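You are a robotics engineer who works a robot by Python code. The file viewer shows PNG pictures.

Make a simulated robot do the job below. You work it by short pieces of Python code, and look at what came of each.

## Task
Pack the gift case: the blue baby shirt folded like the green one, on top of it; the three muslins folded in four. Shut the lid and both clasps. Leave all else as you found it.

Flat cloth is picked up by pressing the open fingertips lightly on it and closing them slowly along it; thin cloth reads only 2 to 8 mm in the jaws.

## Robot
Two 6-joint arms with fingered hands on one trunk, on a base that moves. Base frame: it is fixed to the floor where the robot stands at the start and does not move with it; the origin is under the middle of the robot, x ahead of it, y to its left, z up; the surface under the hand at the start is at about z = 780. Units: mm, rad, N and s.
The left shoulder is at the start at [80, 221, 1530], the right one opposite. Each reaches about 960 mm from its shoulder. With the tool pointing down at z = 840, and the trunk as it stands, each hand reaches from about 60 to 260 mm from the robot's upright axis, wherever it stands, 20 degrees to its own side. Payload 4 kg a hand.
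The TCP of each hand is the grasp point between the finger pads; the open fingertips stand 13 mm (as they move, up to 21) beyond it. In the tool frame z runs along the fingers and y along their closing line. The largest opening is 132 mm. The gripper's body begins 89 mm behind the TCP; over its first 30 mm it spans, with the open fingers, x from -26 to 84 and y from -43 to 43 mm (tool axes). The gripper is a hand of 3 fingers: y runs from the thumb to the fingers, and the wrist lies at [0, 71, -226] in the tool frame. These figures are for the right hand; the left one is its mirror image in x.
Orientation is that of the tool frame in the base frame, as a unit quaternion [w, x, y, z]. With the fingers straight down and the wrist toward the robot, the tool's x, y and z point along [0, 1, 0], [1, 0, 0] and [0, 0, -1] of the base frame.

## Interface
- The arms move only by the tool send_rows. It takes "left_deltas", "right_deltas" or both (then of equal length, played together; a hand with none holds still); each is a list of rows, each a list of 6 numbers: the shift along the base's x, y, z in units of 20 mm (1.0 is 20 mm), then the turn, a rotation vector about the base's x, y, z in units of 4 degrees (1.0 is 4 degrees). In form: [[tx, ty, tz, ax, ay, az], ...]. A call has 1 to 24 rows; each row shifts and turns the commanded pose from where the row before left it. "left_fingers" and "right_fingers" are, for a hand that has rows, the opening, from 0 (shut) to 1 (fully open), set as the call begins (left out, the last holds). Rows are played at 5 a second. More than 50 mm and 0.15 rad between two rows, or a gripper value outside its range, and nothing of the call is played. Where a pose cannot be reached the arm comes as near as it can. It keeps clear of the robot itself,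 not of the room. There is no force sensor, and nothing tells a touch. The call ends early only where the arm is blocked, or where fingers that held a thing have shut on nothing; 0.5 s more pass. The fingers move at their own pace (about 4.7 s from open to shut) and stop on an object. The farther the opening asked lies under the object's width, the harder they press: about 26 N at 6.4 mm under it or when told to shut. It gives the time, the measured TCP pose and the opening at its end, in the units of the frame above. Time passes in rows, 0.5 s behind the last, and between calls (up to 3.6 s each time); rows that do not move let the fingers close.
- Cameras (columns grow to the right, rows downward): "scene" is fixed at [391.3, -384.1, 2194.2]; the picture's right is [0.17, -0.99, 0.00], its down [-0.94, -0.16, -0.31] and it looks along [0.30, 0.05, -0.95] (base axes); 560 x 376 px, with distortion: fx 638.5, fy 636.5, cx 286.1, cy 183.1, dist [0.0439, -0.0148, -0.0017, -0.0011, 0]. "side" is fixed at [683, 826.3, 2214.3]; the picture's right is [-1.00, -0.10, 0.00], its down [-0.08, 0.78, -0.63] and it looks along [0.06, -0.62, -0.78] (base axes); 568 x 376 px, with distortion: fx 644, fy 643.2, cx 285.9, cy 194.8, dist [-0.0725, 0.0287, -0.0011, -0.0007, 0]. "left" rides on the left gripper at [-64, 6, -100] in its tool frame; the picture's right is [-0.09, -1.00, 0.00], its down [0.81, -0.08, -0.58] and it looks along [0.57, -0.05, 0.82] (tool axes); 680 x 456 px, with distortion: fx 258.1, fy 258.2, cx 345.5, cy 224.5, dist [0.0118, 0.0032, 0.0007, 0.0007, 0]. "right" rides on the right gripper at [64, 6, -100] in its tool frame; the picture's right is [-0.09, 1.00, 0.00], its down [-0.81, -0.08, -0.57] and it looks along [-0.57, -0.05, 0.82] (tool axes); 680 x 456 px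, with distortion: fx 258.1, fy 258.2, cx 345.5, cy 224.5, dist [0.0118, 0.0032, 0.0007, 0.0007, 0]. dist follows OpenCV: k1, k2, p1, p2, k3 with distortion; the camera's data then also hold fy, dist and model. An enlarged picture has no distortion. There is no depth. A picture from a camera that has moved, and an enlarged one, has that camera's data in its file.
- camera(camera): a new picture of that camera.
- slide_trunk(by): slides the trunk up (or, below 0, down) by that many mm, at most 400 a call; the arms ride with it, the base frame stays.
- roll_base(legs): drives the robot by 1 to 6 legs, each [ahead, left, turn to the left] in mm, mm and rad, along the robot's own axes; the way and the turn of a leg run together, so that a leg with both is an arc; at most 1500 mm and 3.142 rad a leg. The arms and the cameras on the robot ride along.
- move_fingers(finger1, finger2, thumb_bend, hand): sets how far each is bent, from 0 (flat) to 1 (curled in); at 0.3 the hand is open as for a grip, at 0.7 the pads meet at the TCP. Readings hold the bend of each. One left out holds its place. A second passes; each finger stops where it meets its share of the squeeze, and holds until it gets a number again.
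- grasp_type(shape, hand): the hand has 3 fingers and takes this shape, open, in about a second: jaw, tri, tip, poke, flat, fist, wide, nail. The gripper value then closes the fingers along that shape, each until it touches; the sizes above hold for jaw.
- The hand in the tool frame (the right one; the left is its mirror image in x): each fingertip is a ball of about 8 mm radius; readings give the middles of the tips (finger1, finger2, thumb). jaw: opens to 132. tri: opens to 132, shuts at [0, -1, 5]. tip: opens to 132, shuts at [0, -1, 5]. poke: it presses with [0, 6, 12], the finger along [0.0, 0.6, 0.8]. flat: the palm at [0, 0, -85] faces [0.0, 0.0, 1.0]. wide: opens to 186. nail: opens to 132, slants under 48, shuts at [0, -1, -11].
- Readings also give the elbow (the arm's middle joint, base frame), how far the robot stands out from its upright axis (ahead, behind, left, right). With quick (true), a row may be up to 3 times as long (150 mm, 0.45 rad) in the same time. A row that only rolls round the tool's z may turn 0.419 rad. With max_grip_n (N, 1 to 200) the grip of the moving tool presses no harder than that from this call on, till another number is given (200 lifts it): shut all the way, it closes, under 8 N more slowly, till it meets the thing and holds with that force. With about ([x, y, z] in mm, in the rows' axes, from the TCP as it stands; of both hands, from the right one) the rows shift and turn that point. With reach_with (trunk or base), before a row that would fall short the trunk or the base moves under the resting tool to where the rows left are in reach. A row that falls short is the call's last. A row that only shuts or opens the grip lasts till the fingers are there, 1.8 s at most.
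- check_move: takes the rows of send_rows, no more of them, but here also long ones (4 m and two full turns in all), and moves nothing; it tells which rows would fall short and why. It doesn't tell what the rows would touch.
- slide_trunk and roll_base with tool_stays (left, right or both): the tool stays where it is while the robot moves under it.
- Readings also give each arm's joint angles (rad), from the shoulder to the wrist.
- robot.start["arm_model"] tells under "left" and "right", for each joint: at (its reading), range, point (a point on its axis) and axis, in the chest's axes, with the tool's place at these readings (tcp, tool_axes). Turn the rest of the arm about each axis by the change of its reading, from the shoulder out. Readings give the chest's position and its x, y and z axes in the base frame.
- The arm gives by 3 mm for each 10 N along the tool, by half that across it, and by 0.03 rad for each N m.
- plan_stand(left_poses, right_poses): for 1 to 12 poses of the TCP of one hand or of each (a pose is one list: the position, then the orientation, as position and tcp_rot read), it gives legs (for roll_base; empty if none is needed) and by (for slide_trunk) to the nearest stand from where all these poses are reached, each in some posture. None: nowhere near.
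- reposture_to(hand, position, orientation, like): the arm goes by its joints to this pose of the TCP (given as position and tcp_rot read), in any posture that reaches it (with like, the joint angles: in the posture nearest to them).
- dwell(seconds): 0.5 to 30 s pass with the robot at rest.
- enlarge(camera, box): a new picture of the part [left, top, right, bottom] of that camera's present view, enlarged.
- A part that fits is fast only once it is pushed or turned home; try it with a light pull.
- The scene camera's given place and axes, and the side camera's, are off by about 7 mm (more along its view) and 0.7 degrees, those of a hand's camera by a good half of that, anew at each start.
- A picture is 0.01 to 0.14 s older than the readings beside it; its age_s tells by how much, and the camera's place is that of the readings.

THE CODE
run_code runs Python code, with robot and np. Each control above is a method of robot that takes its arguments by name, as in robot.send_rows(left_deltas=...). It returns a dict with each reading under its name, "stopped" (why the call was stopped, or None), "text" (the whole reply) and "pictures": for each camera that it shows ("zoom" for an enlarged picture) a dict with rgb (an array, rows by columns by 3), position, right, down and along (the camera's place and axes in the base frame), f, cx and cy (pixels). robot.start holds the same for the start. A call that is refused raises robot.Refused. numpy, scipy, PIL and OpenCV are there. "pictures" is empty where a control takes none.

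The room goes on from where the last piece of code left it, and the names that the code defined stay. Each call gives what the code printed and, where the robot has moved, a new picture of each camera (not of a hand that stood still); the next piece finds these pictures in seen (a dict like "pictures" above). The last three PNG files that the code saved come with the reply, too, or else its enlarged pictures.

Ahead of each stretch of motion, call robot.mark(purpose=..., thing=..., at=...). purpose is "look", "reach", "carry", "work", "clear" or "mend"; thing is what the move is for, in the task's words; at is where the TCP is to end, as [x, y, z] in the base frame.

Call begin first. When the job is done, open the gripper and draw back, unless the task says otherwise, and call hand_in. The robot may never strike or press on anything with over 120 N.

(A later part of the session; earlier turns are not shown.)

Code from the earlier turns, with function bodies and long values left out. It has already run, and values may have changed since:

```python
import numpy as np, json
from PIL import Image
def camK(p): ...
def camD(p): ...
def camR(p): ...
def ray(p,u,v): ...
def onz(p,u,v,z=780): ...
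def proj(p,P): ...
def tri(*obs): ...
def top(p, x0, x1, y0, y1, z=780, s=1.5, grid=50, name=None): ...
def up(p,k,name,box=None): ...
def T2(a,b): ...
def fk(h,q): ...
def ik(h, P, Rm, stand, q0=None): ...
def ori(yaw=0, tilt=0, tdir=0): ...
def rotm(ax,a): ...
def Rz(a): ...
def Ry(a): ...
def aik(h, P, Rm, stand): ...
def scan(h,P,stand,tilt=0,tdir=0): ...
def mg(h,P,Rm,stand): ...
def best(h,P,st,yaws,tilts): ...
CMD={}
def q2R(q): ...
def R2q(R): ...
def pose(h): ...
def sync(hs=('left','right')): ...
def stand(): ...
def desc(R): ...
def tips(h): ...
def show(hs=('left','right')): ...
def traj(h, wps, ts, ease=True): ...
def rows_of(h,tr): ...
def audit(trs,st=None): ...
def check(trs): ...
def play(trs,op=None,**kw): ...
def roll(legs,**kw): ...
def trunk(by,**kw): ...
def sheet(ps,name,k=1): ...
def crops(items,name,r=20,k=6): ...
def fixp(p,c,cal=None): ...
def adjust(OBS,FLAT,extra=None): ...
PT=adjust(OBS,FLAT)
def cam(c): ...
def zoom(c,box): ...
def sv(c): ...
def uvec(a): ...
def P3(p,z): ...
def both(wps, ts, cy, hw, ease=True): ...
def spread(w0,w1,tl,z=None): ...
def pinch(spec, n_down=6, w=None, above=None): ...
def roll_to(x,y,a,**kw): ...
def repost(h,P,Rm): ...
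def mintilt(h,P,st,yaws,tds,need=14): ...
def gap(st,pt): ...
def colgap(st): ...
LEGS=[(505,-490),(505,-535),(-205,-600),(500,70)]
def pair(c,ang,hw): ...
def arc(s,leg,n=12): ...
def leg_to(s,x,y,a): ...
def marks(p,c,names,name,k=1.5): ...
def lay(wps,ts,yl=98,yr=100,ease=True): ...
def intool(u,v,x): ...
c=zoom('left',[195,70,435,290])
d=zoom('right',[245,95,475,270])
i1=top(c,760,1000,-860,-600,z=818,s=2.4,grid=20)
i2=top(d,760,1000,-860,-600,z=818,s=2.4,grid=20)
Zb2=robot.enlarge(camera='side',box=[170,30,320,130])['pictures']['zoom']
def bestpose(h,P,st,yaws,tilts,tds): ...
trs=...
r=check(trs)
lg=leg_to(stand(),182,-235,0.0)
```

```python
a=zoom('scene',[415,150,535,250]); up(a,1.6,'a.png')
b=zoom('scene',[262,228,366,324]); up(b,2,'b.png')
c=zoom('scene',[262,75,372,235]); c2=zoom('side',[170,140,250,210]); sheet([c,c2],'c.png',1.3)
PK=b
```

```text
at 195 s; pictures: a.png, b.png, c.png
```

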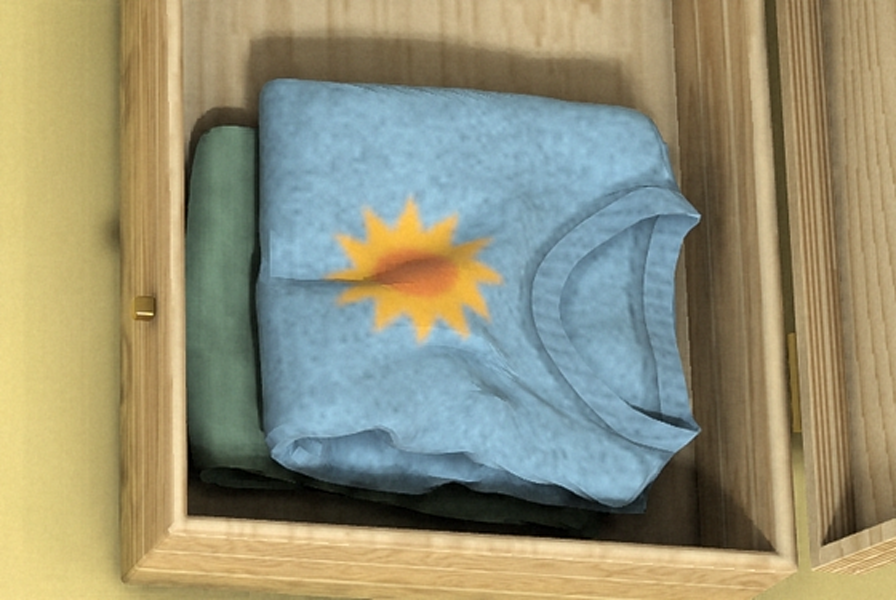

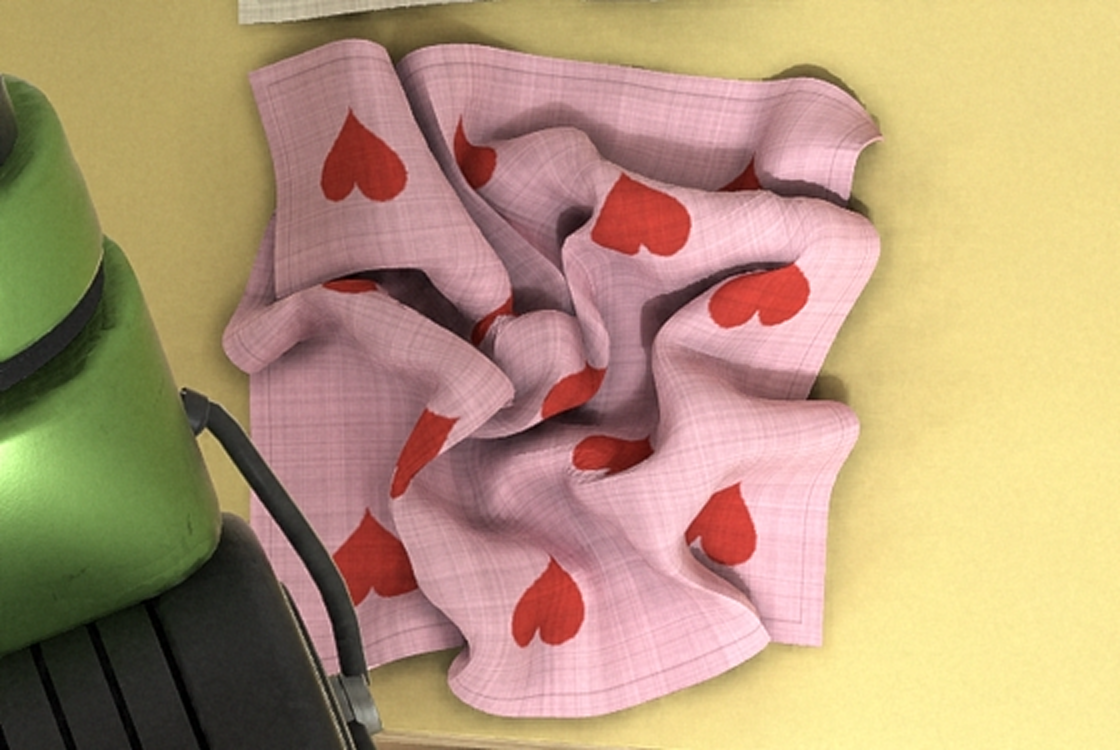

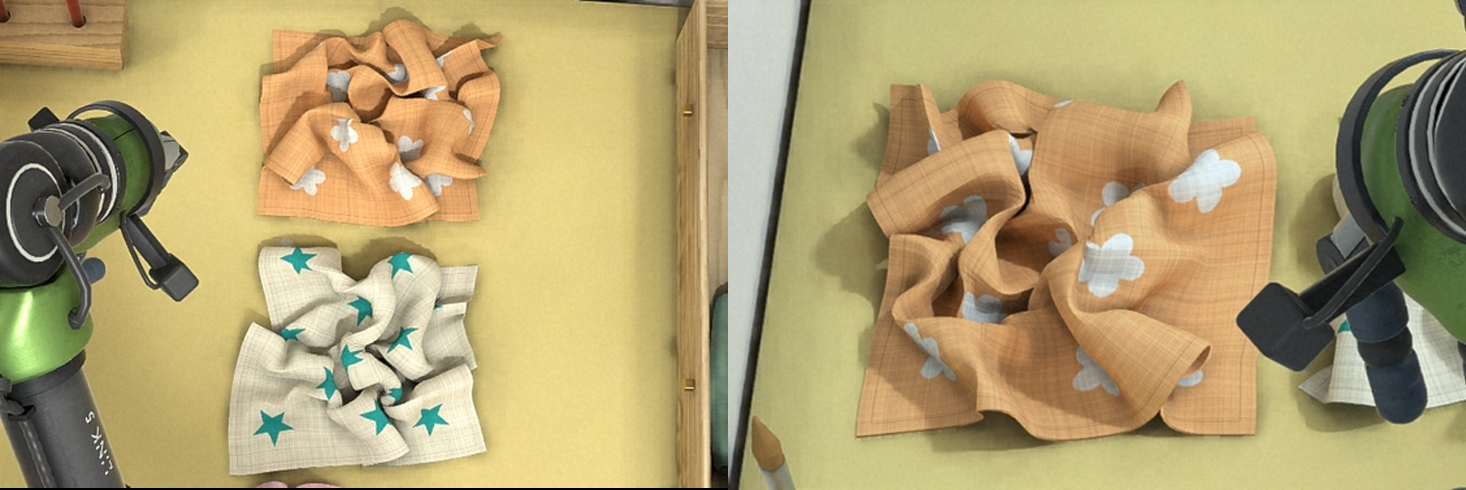

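```python
cR=onz(PK,820/2,645/2,781); cL=PT['PC'].copy(); print(cR,cL)
robot.mark(purpose='reach',thing='pink muslin',at=[600,-475,880])
repost('right',(cR[0]+15,cR[1]+8,885),ori(-148))
trs={'left':traj('left',[((700,-200,960),ori(128)),((cL[0]+12,cL[1]-14,875),ori(118))],[8,17])}
audit(trs); r=check(trs)
if 'every row is in reach' in r['text']:
    play(trs,op={'left':28}); show()
    c=zoom('left',[250,70,480,290]); d=zoom('right',[220,70,450,290]); sheet([c,d],'b.png')
```

```text
[ 588.49484055 -488.47718345  781.        ] [ 551.5 -332.8  783.1]
stopped None
left rows 17 max step 30.5 mm 0.021 rad min margin 0.14 at row 16 min slack 218 [-0.79  0.06  0.    1.98  0.2  -1.36  2.87]
every row is in reach
left fingertips at the last pose, as now bent (base frame): [[563.0, -320.0, 870.0], [542.0, -332.0, 870.0], [575.0, -369.0, 870.0]]
t 205.7 stopped None stand [ 1.7950e+02 -2.3790e+02  8.0000e-03  1.3519e+03]
left [ 563.7 -347.   874.8] err [ 0.2 -0.2 -0.2] (118.2, 0.3, 78) open 27.2 bend [0.61, 0.61, 0.62] tips [[-11.7, 21.6, 5.7], [12.2, 22.0, 6.3], [-0.6, -23.4, 3.7]] tipz [869.2 868.5 871. ] q [-0.789, 0.056, 0.0, 1.986, 0.187, -1.37, 2.875]
right [ 603.4 -481.3  884.9] err [-0.4 -0.9 -0.6] (-148.0, 0.2, 151) open 32.6 bend [0.6, 0.6, 0.6] tips [[12.1, 24.1, 4.2], [-12.3, 24.6, 5.3], [0.0, -25.4, 3.8]] tipz [880.7 879.7 881.1] q [0.215, -0.175, 0.0, 2.26, 0.464, -1.548, 2.491]
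at 206 s; pictures: scene, right, left, side, b.png
```

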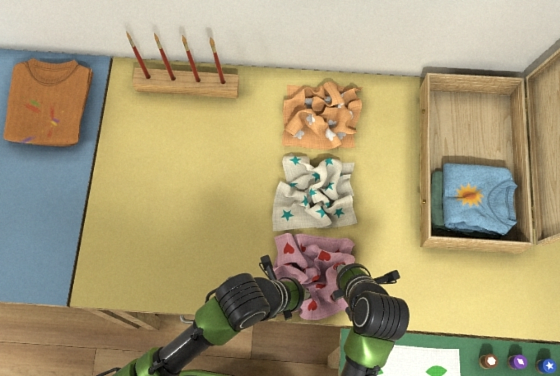

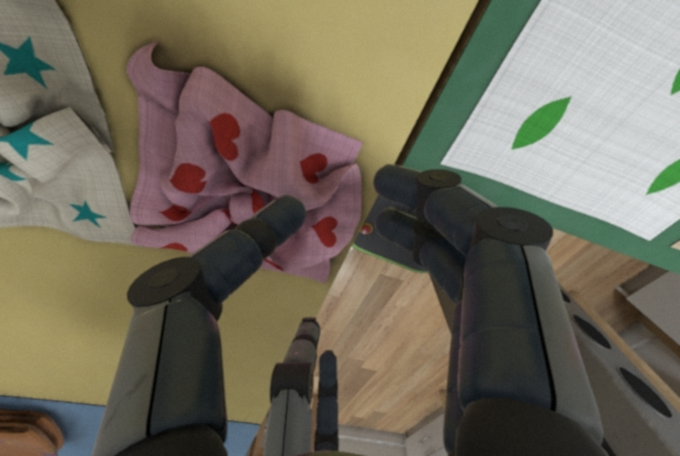

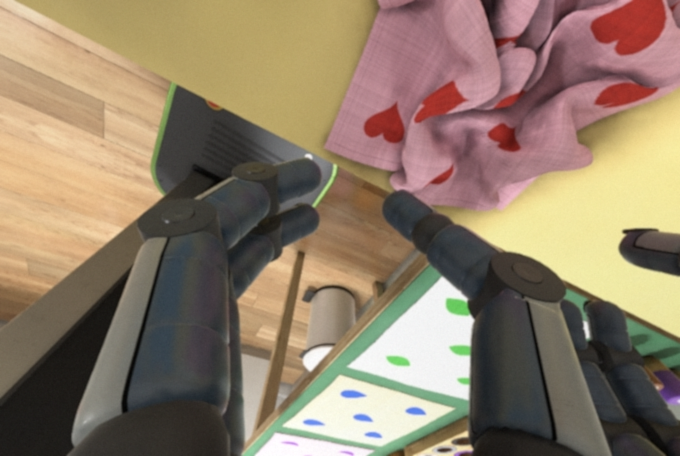

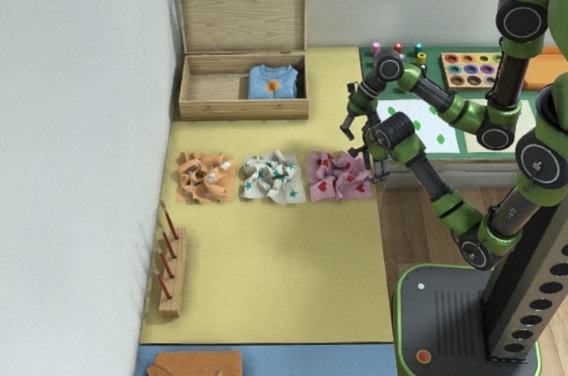

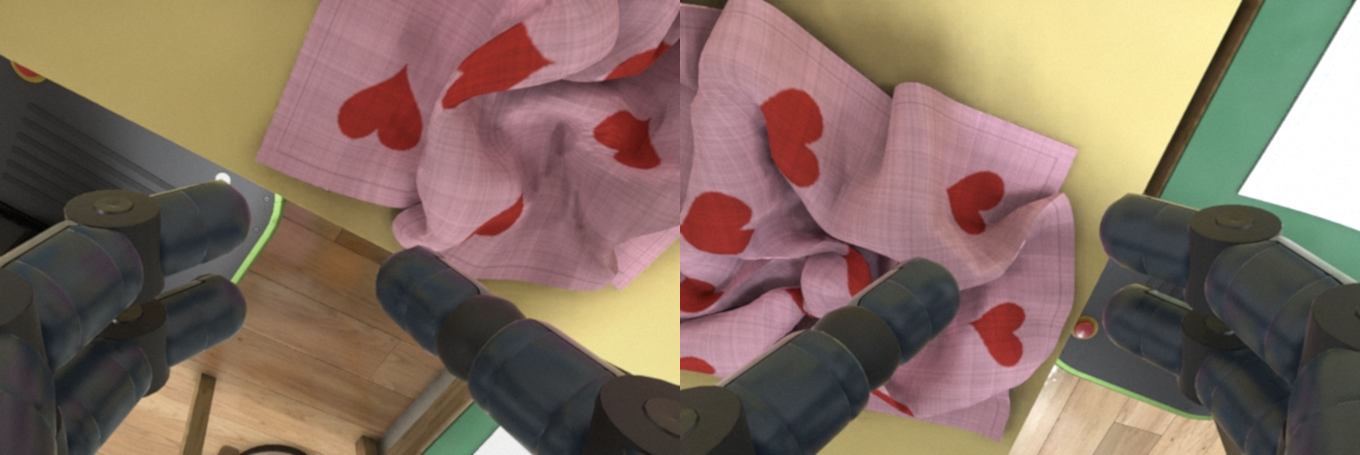

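```python
import inspect
show(['left','right'])
pl=cam('left'); pr=cam('right'); ps=cam('scene')
from PIL import Image
Image.fromarray(pl['rgb']).save('l.png'); Image.fromarray(pr['rgb']).save('r.png'); 
up(ps,2,'s.png')
```

```text
t 205.7 stopped None stand [ 1.7950e+02 -2.3790e+02  8.0000e-03  1.3519e+03]
left [ 563.7 -347.   874.8] err [ 0.2 -0.2 -0.2] (118.2, 0.3, 78) open 27.2 bend [0.61, 0.61, 0.62] tips [[-11.7, 21.6, 5.7], [12.2, 22.0, 6.3], [-0.6, -23.4, 3.7]] tipz [869.2 868.5 871. ] q [-0.789, 0.056, 0.0, 1.986, 0.187, -1.37, 2.875]
right [ 603.4 -481.3  884.9] err [-0.4 -0.9 -0.6] (-148.0, 0.2, 151) open 32.6 bend [0.6, 0.6, 0.6] tips [[12.1, 24.1, 4.2], [-12.3, 24.6, 5.3], [0.0, -25.4, 3.8]] tipz [880.7 879.7 881.1] q [0.215, -0.175, 0.0, 2.26, 0.464, -1.548, 2.491]
at 206 s; pictures: l.png, r.png, s.png
```

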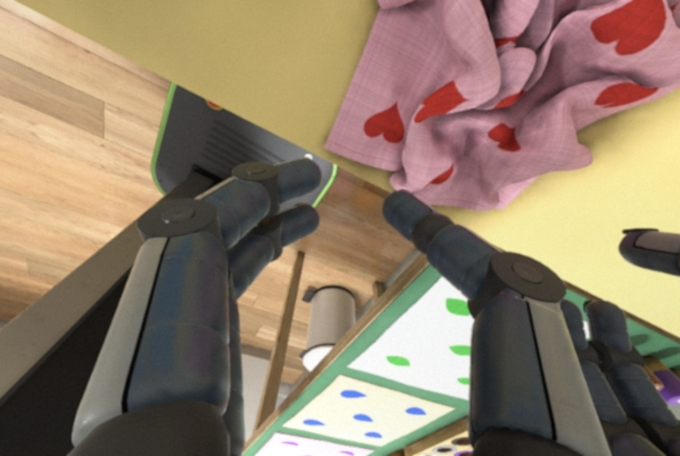

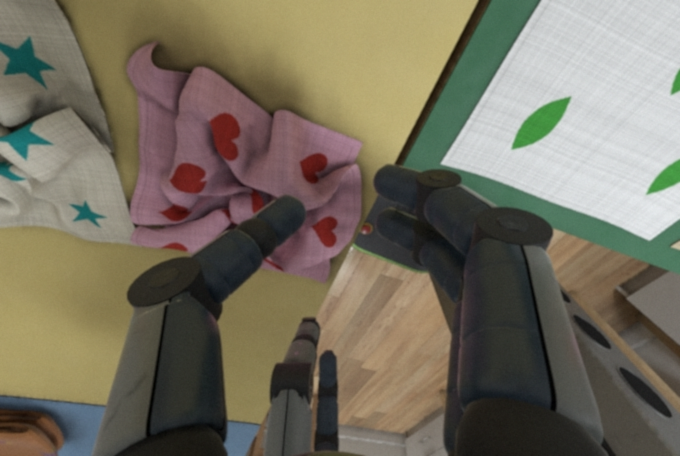

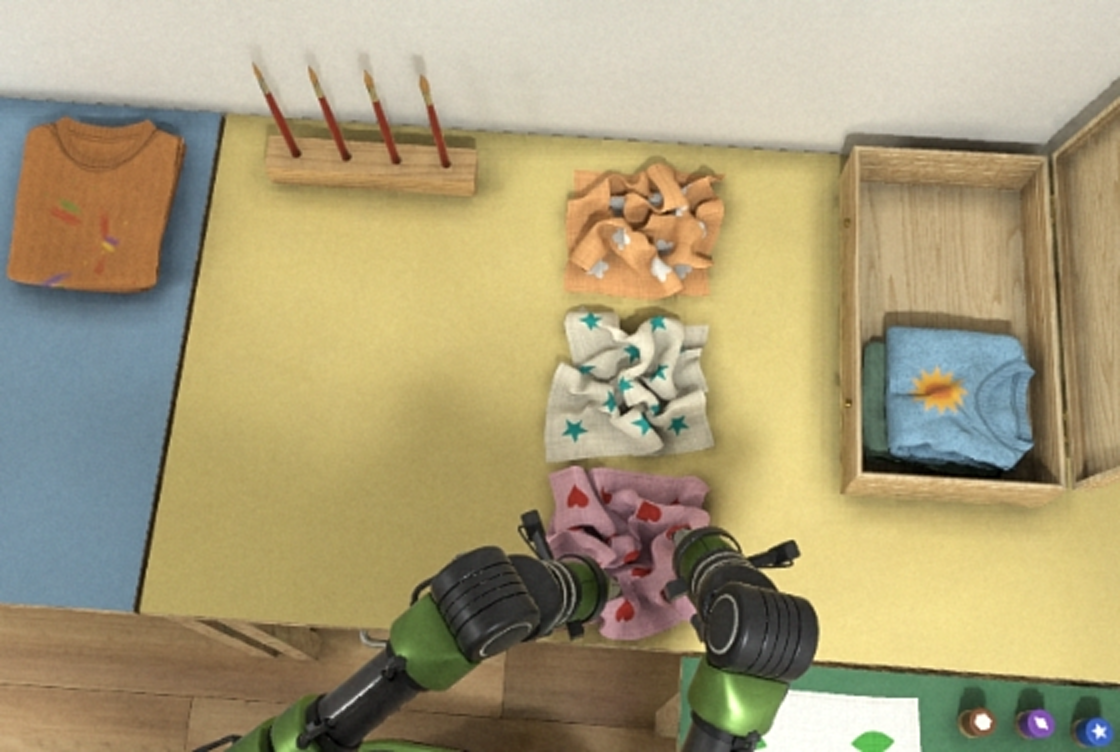

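```python
a=top(pl,500,720,-440,-260,z=781,s=3,grid=20); b=top(pr,520,740,-560,-380,z=781,s=3,grid=20)
Image.fromarray(np.concatenate([a,b],1)).save('t.png')
print(onz(pl,325,148,781),onz(pr,362,143,781), cL,cR)
print(robot.start.keys())
```

```text
[ 551.13081994 -334.51521629  781.        ] [ 590.19237229 -489.12324932  781.        ] [ 551.5 -332.8  783.1] [ 588.49484055 -488.47718345  781.        ]
dict_keys(['stopped', 'text', 't', 'left_position', 'left_tcp_rot', 'left_opening', 'left_shape', 'left_bend', 'left_fingertips', 'left_joint angles', 'left_elbow', 'right_position', 'right_tcp_rot', 'right_opening', 'right_shape', 'right_bend', 'right_fingertips', 'right_joint angles', 'right_elbow', 'trunk travel left (down, up)', 'robot x, y, heading', 'stands out', 'chest position', 'chest axes', 'pictures', 'arm_model'])
at 206 s; pictures: t.png
```

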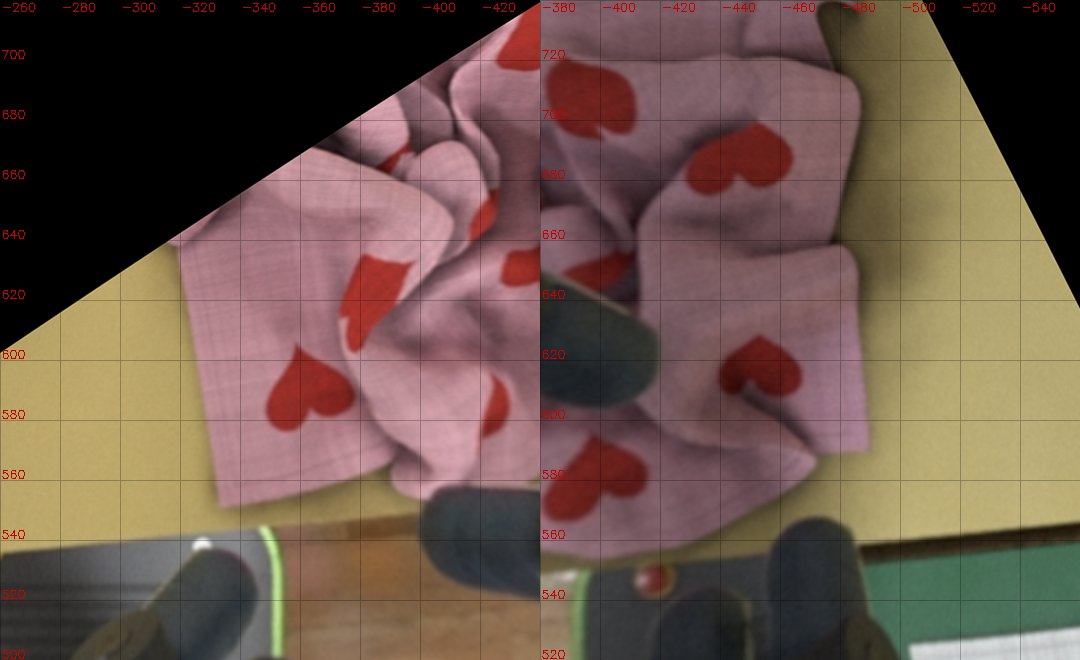

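```python
def gpose(th,yaw,w,z):
    # TCP for thumb tip at th
    u=uvec(yaw); return np.array([th[0],th[1],z])+u*(w/2+8.5)
print(uvec(30))
yl,yr=115,-138
gl=gpose((575.5,-362),yl,30,791.8); gr=gpose((617,-464.5),yr,32,791.8)
print(gl,gr)
robot.mark(purpose='reach',thing='pink muslin',at=[float(v) for v in gl])
pinch({'left':(gl,ori(yl),-uvec(yl)*11),'right':(gr,ori(yr),-uvec(yr)*12)},n_down=6,w={'left':30,'right':32})
robot.mark(purpose='carry',thing='pink muslin',at=[float(CMD['left'][0][0]),float(CMD['left'][0][1]),835.])
trs={h:traj(h,[(CMD[h][0]+[3,0,45],None)],[4]) for h in ('left','right')}
play(trs); show()
zl=zoom('left',[230,100,470,260]); zr=zoom('right',[230,100,470,260]); sheet([zl,zr],'z.png')
```

```text
[0.8660254 0.5       0.       ]
[ 565.56847085 -340.701767    791.8       ] [ 598.79295178 -480.89369986  791.8       ]
left rows 6 max step 32.1 mm 0.021 rad min margin 0.16 at row 0 min slack 214 [-0.78  0.04  0.    1.94  0.21 -1.31  2.84]
right rows 6 max step 37.2 mm 0.070 rad min margin 0.35 at row 0 min slack 276 [ 0.23 -0.2   0.    2.21  0.49 -1.49  2.42]
t 207.1 stopped None stand [ 1.7950e+02 -2.3790e+02  8.0000e-03  1.3522e+03]
left [ 565.5 -341.4  795.1] err [-0.1 -0.7  3.3] (115.1, 0.4, -59) open 29.1 bend [0.61, 0.61, 0.61] tips [[-11.8, 22.6, 5.7], [12.5, 23.7, 6.3], [-0.3, -24.5, 3.8]] tipz [789.3 788.6 791.5] q [-0.759, -0.002, 0.0, 1.81, 0.262, -1.152, 2.74]
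right [ 598.2 -481.4  794.3] err [-0.6 -0.5  2.5] (-138.0, 0.3, -69) open 33.3 bend [0.6, 0.6, 0.6] tips [[12.1, 24.1, 4.2], [-12.3, 24.6, 5.3], [0.0, -25.4, 3.8]] tipz [790.2 789.  790.4] q [0.243, -0.232, 0.0, 2.035, 0.565, -1.391, 2.182]
t 209.3 stopped None stand [ 1.795e+02 -2.379e+02  8.000e-03  1.352e+03]
left [ 570.7 -351.   794.7] err [ 0.5 -0.3  2.9] (115.1, 0.3, -14) open 0.0 bend [0.71, 0.74, 0.71] tips [[-12.2, 5.4, 6.5], [11.4, -2.0, 2.8], [-0.5, -4.9, 2.8]] tipz [788.2 791.9 791.9] q [-0.77, 0.026, 0.0, 1.777, 0.253, -1.147, 2.749]
right [ 608.  -472.3  795.3] err [0.3 0.6 3.5] (-138.0, 0.5, -24) open 0.0 bend [0.72, 0.7, 0.7] tips [[11.5, 3.7, 5.9], [-11.5, 6.1, 5.6], [-0.4, -6.3, 4.8]] tipz [789.5 789.6 790.5] q [0.209, -0.213, 0.0, 2.021, 0.557, -1.374, 2.211]
t 210.7 stopped None stand [ 1.7950e+02 -2.3790e+02  8.0000e-03  1.3519e+03]
left [ 573.8 -351.4  837. ] err [ 0.6 -0.7  0.2] (115.1, 0.1, -77) open 0.0 bend [0.71, 0.74, 0.71] tips [[-12.3, 5.0, 5.4], [11.4, -2.0, 2.8], [-0.5, -4.9, 2.8]] tipz [831.6 834.2 834.2] q [-0.764, 0.052, 0.0, 1.874, 0.246, -1.269, 2.779]
right [ 610.2 -473.2  836.4] err [-0.5 -0.3 -0.4] (-138.0, 0.3, -69) open 0.0 bend [0.72, 0.72, 0.7] tips [[11.6, 1.2, 5.7], [-12.2, 2.7, 4.3], [0.4, -3.6, 3.0]] tipz [830.8 832.  833.4] q [0.208, -0.185, 0.0, 2.121, 0.543, -1.485, 2.281]
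at 211 s; pictures: scene, right, left, side, z.png
```

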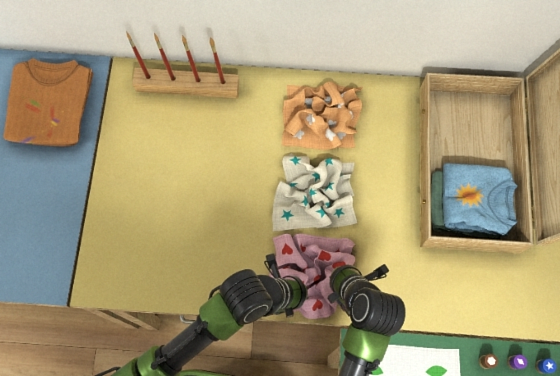

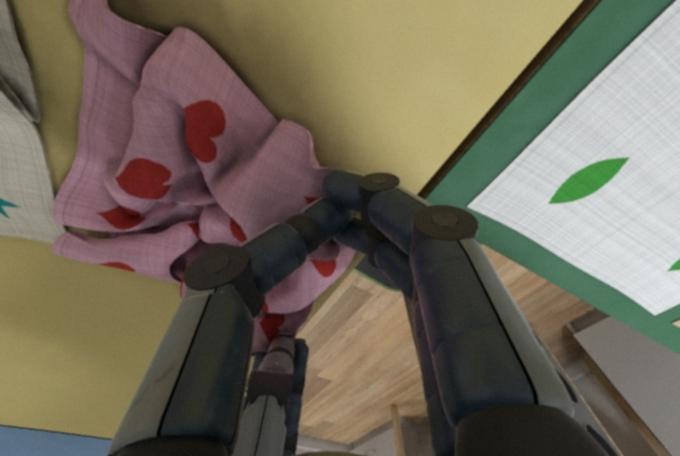

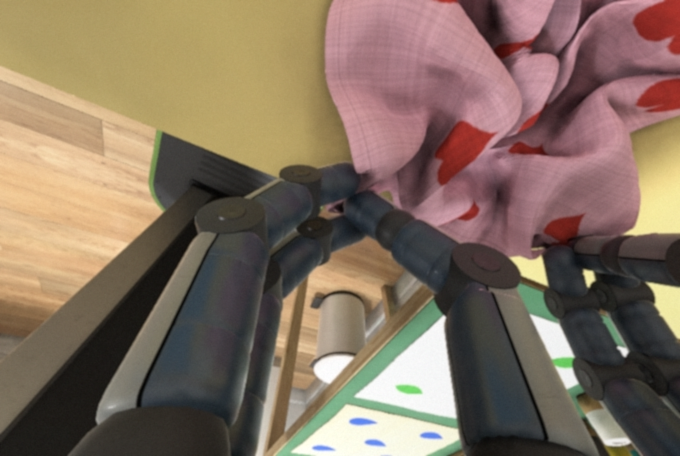

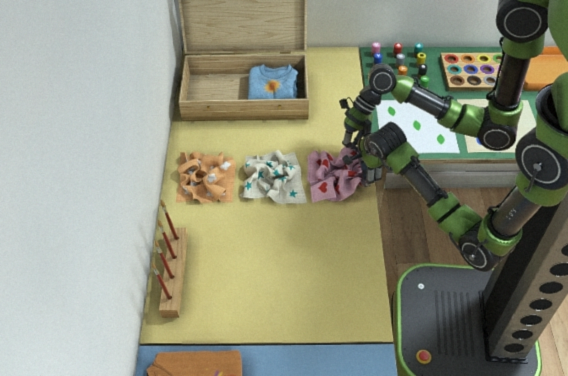

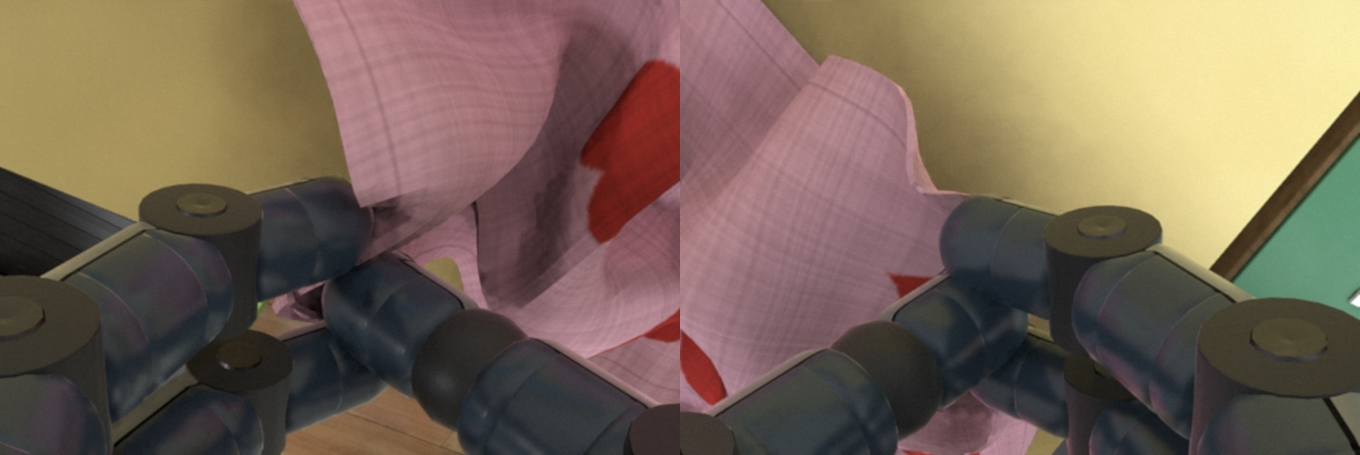

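```python
cy=-140
trs={'left':traj('left',[((600,-305,930),ori(120)),((600,-200,1040),ori(128)),((585,cy+95,1080),ori(135))],[5,10,16]),
     'right':traj('right',[((615,-470,930),ori(-137)),((605,-385,1040),ori(-135)),((585,cy-95,1080),ori(-135))],[5,10,16])}
audit(trs); r=check(trs)
```

```text
left rows 16 max step 36.0 mm 0.030 rad min margin -0.17 at row 15 min slack 237 [ 0.07  0.24  0.    2.56  0.64 -2.18  2.82]
right rows 16 max step 34.4 mm 0.007 rad min margin -0.05 at row 13 min slack 307 [-0.42  0.27  0.    2.47  0.26 -2.05  2.99]
left hand would fall short: row 12, 13, 14, 15 (row 12: joint 5 at its end (1 is at the shoulder); short by 20.0 mm and 0.017 rad; the last pose is in reach with the trunk moved by 100.0 mm; with reach_with the robot looks for a place from which the rows are in reach)
right hand would fall short: row 11, 13 (row 11: joint 5 at its end (1 is at the shoulder); short by 9.0 mm and 0.0 rad; no clear posture reaches the last pose from here; it does with the base -71.0 mm ahead and 71.0 to the left; it does with the tool turned by [0.0, -0.262, 0.0] rad about the base axes; with reach_with the robot
at 211 s; pictures: scene, side
```

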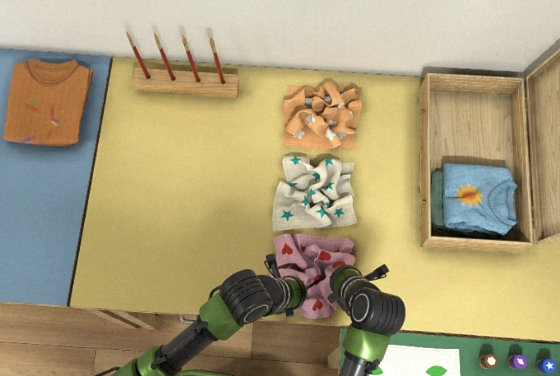

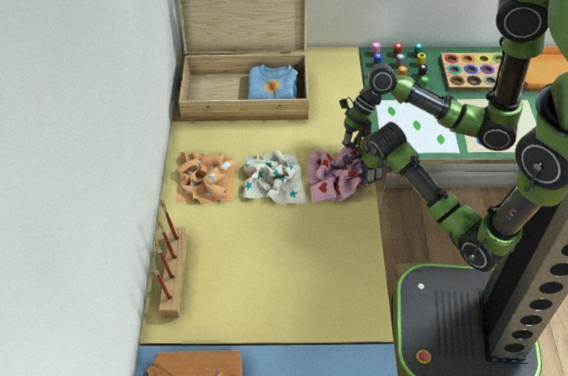

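```python
for X,tl in ((620,15),(640,15),(640,20),(660,10),(660,15)):
    print(X,tl,[mg(h,np.array([X,cy+s*hw,1080.]),ori(s*135,tl),stand()) for hw in (95,125) for h,s in (('left',1),('right',-1))])
trs={'left':traj('left',[((615,-310,930),ori(120,5)),((635,-210,1040),ori(128,12)),((640,cy+95,1080),ori(135,18))],[5,10,16]),
     'right':traj('right',[((630,-470,930),ori(-137,5)),((640,-390,1040),ori(-135,12)),((640,cy-95,1080),ori(-135,18))],[5,10,16])}
audit(trs); r=check(trs)
```

```text
620 15 ['-0.04/ 457', ' 0.10/ 409', '-0.03/ 453', ' 0.06/ 425']
640 15 [' 0.02/ 438', ' 0.12/ 393', ' 0.03/ 434', ' 0.11/ 407']
640 20 ['-0.03/ 452', ' 0.12/ 405', '-0.01/ 448', ' 0.07/ 420']
660 10 [' 0.05/ 402', ' 0.10/ 362', ' 0.03/ 399', ' 0.14/ 375']
660 15 [' 0.08/ 418', ' 0.14/ 376', ' 0.09/ 415', ' 0.16/ 390']
left rows 16 max step 35.5 mm 0.040 rad min margin -0.01 at row 15 min slack 237 [ 0.07  0.13  0.    2.58  0.55 -1.83  2.59]
right rows 16 max step 33.5 mm 0.027 rad min margin 0.05 at row 11 min slack 308 [-0.23  0.13  0.    2.52  0.3  -1.78  2.73]
left hand would fall short: row 15 (row 15: joint 3 at its end (1 is at the shoulder); short by 22.0 mm and 0.017 rad; the last pose is in reach with the trunk moved by 50.0 mm; with reach_with the robot looks for a place from which the rows are in reach)
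left fingertips at the last pose, as now bent (base frame): [[646.0, -34.0, 1077.0], [634.0, -55.0, 1075.0], [644.0, -49.0, 1078.0]]
right fingertips at the last pose, as now bent (base frame): [[649.0, -244.0, 1077.0], [632.0, -228.0, 1072.0], [643.0, -233.0, 1077.0]]
at 211 s; pictures: scene, side
```

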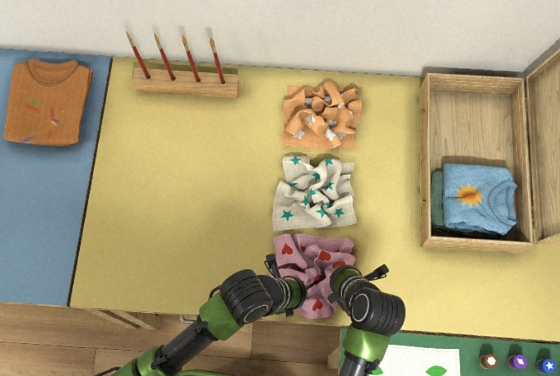

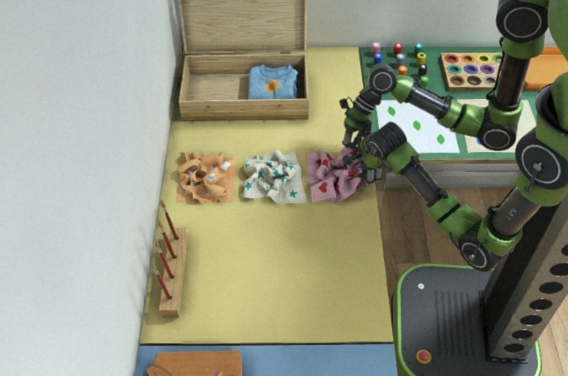

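```python
trs={'left':traj('left',[((620,-310,930),ori(120,5)),((652,-210,1035),ori(128,11)),((665,cy+95,1075),ori(135,15))],[5,10,16]),
     'right':traj('right',[((635,-470,930),ori(-137,5)),((656,-390,1035),ori(-135,11)),((665,cy-95,1075),ori(-135,15))],[5,10,16])}
audit(trs); r=check(trs)
if 'every row is in reach' in r['text']:
    robot.mark(purpose='carry',thing='pink muslin',at=[665,cy+95,1075])
    play(trs); show()
    z1=zoom('side',[270,110,450,290]); z2=zoom('scene',[150,130,350,330]); sheet([z1,z2],'z.png')
```

```text
left rows 16 max step 34.9 mm 0.037 rad min margin 0.09 at row 15 min slack 237 [ 0.06  0.2   0.    2.47  0.55 -1.85  2.6 ]
right rows 16 max step 32.7 mm 0.024 rad min margin 0.12 at row 10 min slack 308 [-0.13  0.14  0.    2.44  0.38 -1.78  2.68]
every row is in reach
left fingertips at the last pose, as now bent (base frame): [[671.0, -34.0, 1071.0], [659.0, -55.0, 1070.0], [669.0, -49.0, 1073.0]]
right fingertips at the last pose, as now bent (base frame): [[674.0, -244.0, 1071.0], [657.0, -228.0, 1068.0], [668.0, -233.0, 1072.0]]
t 215.2 stopped None stand [ 1.7950e+02 -2.3790e+02  8.0000e-03  1.3519e+03]
left [ 665.   -45.3 1075.1] err [ 0.  -0.3  0.1] (134.7, 14.7, 0) open 0.0 bend [0.71, 0.74, 0.71] tips [[-12.3, 5.0, 5.4], [11.4, -2.0, 2.8], [-0.5, -4.9, 2.8]] tipz [1071.2 1070.7 1073.4] q [0.065, 0.202, 0.0, 2.478, 0.546, -1.868, 2.602]
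right [ 665.2 -234.6 1073.9] err [ 0.2  0.4 -1.1] (-135.1, 15.0, 0) open 0.0 bend [0.73, 0.73, 0.7] tips [[11.6, 1.2, 5.7], [-12.2, 2.7, 4.3], [0.4, -3.6, 3.0]] tipz [1070.3 1067.  1071.7] q [-0.525, 0.278, 0.0, 2.344, 0.07, -1.723, 2.861]
at 215 s; pictures: scene, right, left, side, z.png
```

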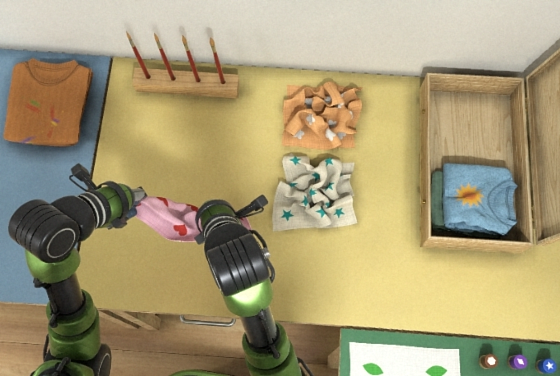

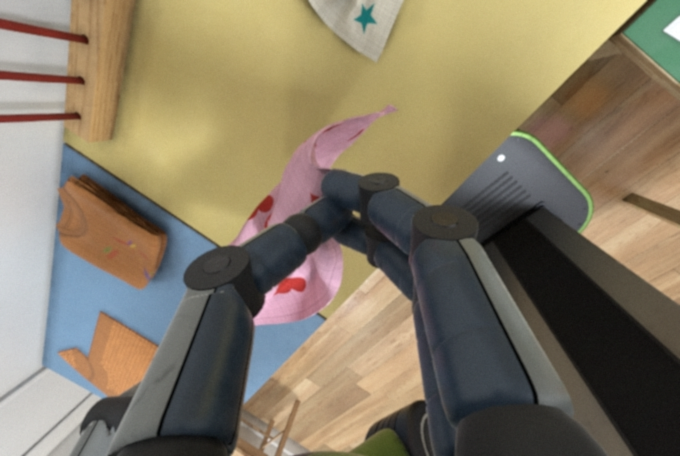

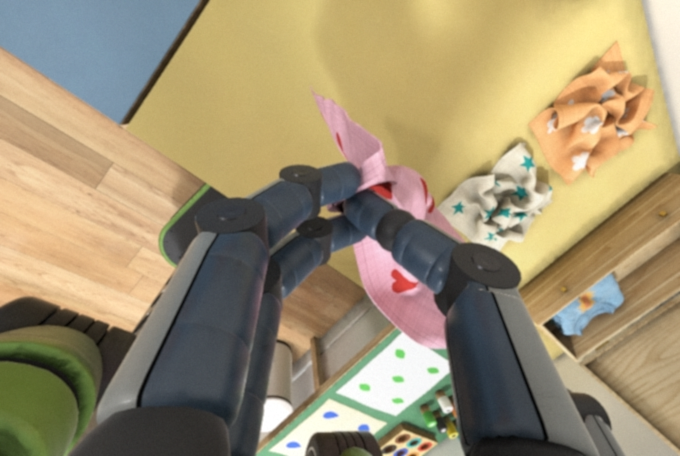

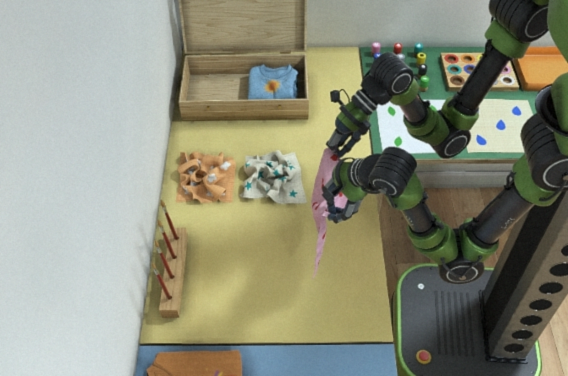

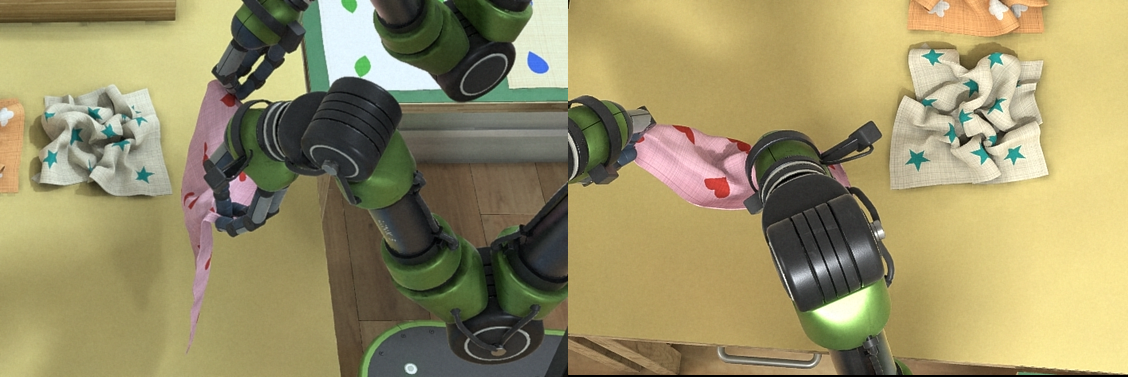

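```python
pl,pr,ps,pd=sv('left'),sv('right'),sv('scene'),sv('side')
zl=zoom('left',[250,60,490,360]); zr=zoom('right',[200,70,440,370]); 
z1=zoom('side',[290,135,380,285]); 
print(zl['rgb'].shape,zr['rgb'].shape,z1['rgb'].shape)
sheet([zl,zr,z1],'z.png',k=1.6)
print(tri((pl,313,93),(pd,317,272)))
```

```text
(455, 680, 3) (455, 680, 3) (377, 568, 3)
(array([696.8,  -7.9, 877.5]), [3.6, 3.6])
at 217 s; pictures: none, as the robot has not moved
```

View z.png

```text
The path z.png is not an absolute path, it should start with `/`. Maybe you meant /z.png?
```

```python
sheet([zl,zr,z1],'z2.png',k=1.0)
import os; print(os.getcwd())
```

```text
/workdir/runs/start0
at 217 s; pictures: z2.png
```

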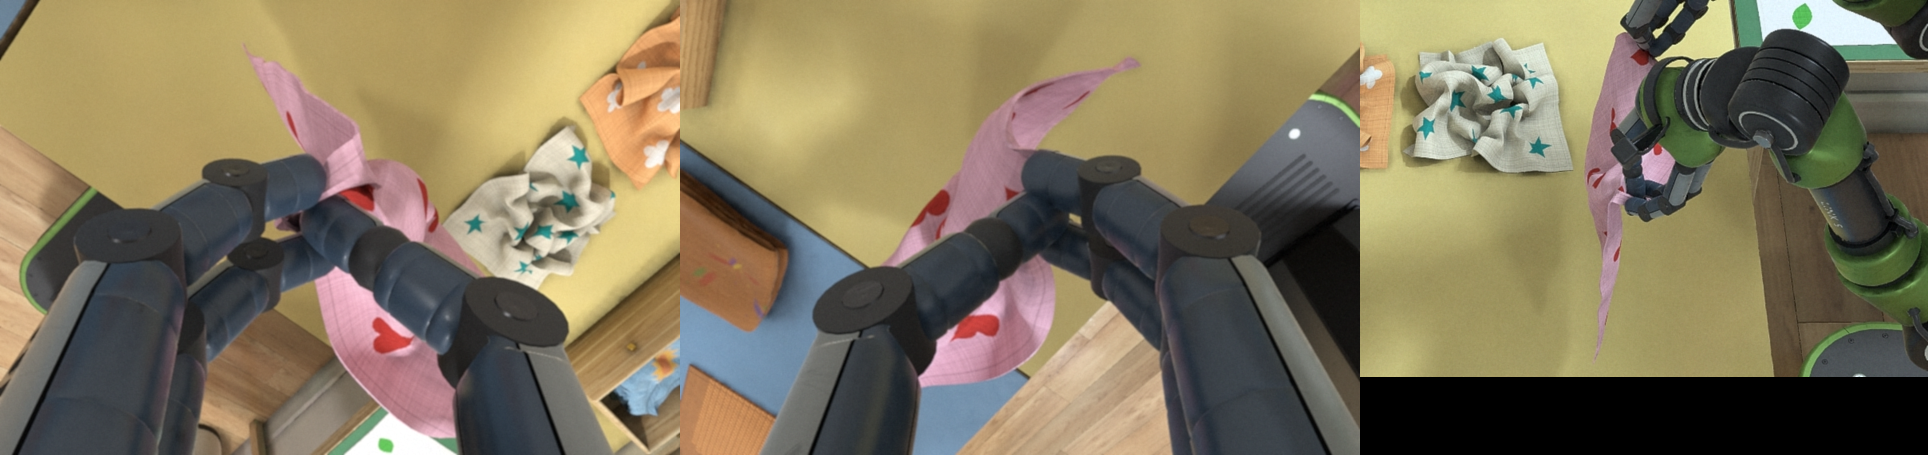

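```python
print(tri((zl,246,45),(z1,237,358)))
for z in (800,820,840,860): print(z,onz(zl,246,45,z).round(0),onz(zr,458,62,z).round(0), proj(z1,onz(zr,458,62,z)[None]).round(0), onz(z1,237,358,z).round(0))
z2=zoom('scene',[120,170,290,284]); z3=zoom('side',[280,140,400,220]); z4=zoom('side',[280,200,400,280])
sheet([z2,z3,z4],'z3.png',k=1.2)
```

```text
(array([696.9,  -3.1, 857.9]), [3.0, 3.0])
800 [704.  -4. 800.] [ 676. -273.  800.] [[267. 178.]] [694. -38. 800.]
820 [703.  -4. 820.] [ 676. -274.  820.] [[268. 166.]] [694. -26. 820.]
840 [701.  -4. 840.] [ 677. -275.  840.] [[269. 154.]] [694. -14. 840.]
860 [700.  -3. 860.] [ 677. -275.  860.] [[270. 142.]] [694.  -1. 860.]
at 217 s; pictures: none, as the robot has not moved
```

View /workdir/runs/start0/z3.png

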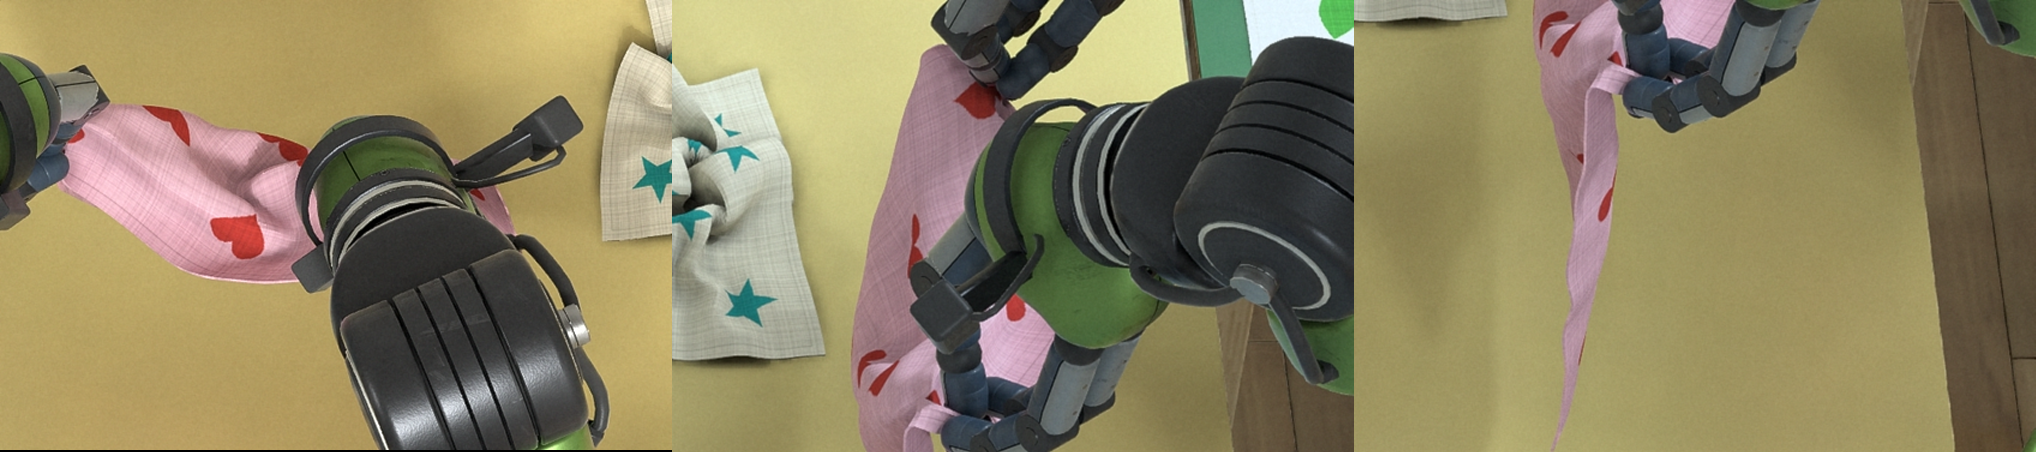

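```python
st=stand()
for x0 in (660,700,730):
  for cy in (-120,):
    yl,yr=cy+125,cy-125
    xn,xf=x0+15,x0+125
    print(x0,'L->R start',mg('left',np.array([xn,yl,794.]),ori(135),st),mg('right',np.array([xf,yl,794.]),ori(-125),st),
      'end',mg('left',np.array([xn,yr,800.]),ori(135),st),mg('right',np.array([xf,yr,800.]),ori(-135),st))
    print(x0,'R->L start',mg('right',np.array([xn,yr,794.]),ori(-135),st),mg('left',np.array([xf,yr,794.]),ori(135),st),
      'end',mg('right',np.array([xn,yl,800.]),ori(-120),st),mg('left',np.array([xf,yl,800.]),ori(135),st))
for x,z,tl in ((620,1030,15),(640,1000,10),(640,1000,0),(700,985,0),(800,895,0),(870,895,0)):
    print(x,z,tl,[mg(h,np.array([x,-120+s*112,float(z)]),ori(s*135,tl),st) for h,s in (('left',1),('right',-1))])
```

```text
660 L->R start  0.61/ 221  0.27/   9 end  0.21/ 199  0.37/ 124
660 R->L start  0.25/ 203  0.35/ 113 end  0.14/  81  0.68/ 139
700 L->R start  0.64/ 191 -1.00/ -19 end  0.26/ 170  0.42/  92
700 R->L start  0.30/ 174  0.40/  81 end  0.22/  56  0.73/ 106
730 L->R start  0.66/ 168 -1.00/ -40 end  0.30/ 147  0.46/  67
730 R->L start  0.33/ 151  0.44/  57 end  0.28/  37  0.78/  81
620 1030 15 [' 0.02/ 435', ' 0.10/ 393']
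640 1000 10 [' 0.16/ 392', ' 0.11/ 355']
640 1000 0 [' 0.08/ 362', ' 0.06/ 328']
700 985 0 [' 0.17/ 301', ' 0.12/ 272']
800 895 0 [' 0.49/ 175', ' 0.28/ 153']
870 895 0 [' 0.59/ 111', ' 0.36/  92']
at 217 s; pictures: none, as the robot has not moved
```

```python
cy=-120; hw=111
robot.mark(purpose='work',thing='pink muslin',at=[660,cy+hw,1045])
trs=both([(660,1045,135,10)],[5],cy,hw); audit(trs); play(trs); show()
zl=zoom('left',[250,60,490,260]); zr=zoom('right',[200,60,440,260]); z1=zoom('side',[290,145,380,305]); z2=zoom('scene',[110,170,280,284])
sheet([zl,zr],'z.png'); sheet([z1,z2],'z2.png',k=1.3)
```

```text
left rows 5 max step 11.8 mm 0.022 rad min margin 0.10 at row 0 min slack 390 [ 0.08  0.19  0.    2.46  0.56 -1.85  2.59]
right rows 5 max step 7.7 mm 0.022 rad min margin 0.11 at row 4 min slack 353 [-0.51  0.25  0.    2.28  0.11 -1.71  2.89]
t 219.0 stopped None stand [ 1.7950e+02 -2.3790e+02  8.0000e-03  1.3519e+03]
left [ 659.8   -9.5 1044.8] err [-0.2 -0.5 -0.2] (134.9, 9.9, 1) open 0.0 bend [0.71, 0.74, 0.71] tips [[-12.5, 4.8, 6.5], [11.4, -2.0, 2.8], [-0.5, -4.9, 2.8]] tipz [1039.4 1040.9 1042.7] q [0.175, 0.175, 0.0, 2.41, 0.616, -1.892, 2.545]
right [ 660.6 -230.3 1044.1] err [ 0.6  0.7 -0.9] (-135.1, 9.8, 0) open 0.0 bend [0.73, 0.73, 0.7] tips [[11.6, 1.2, 5.7], [-12.2, 2.7, 4.3], [0.4, -3.6, 3.0]] tipz [1039.7 1038.1 1041.6] q [-0.515, 0.255, 0.0, 2.283, 0.108, -1.712, 2.894]
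at 219 s; pictures: scene, right, left, side, z.png, z2.png
```

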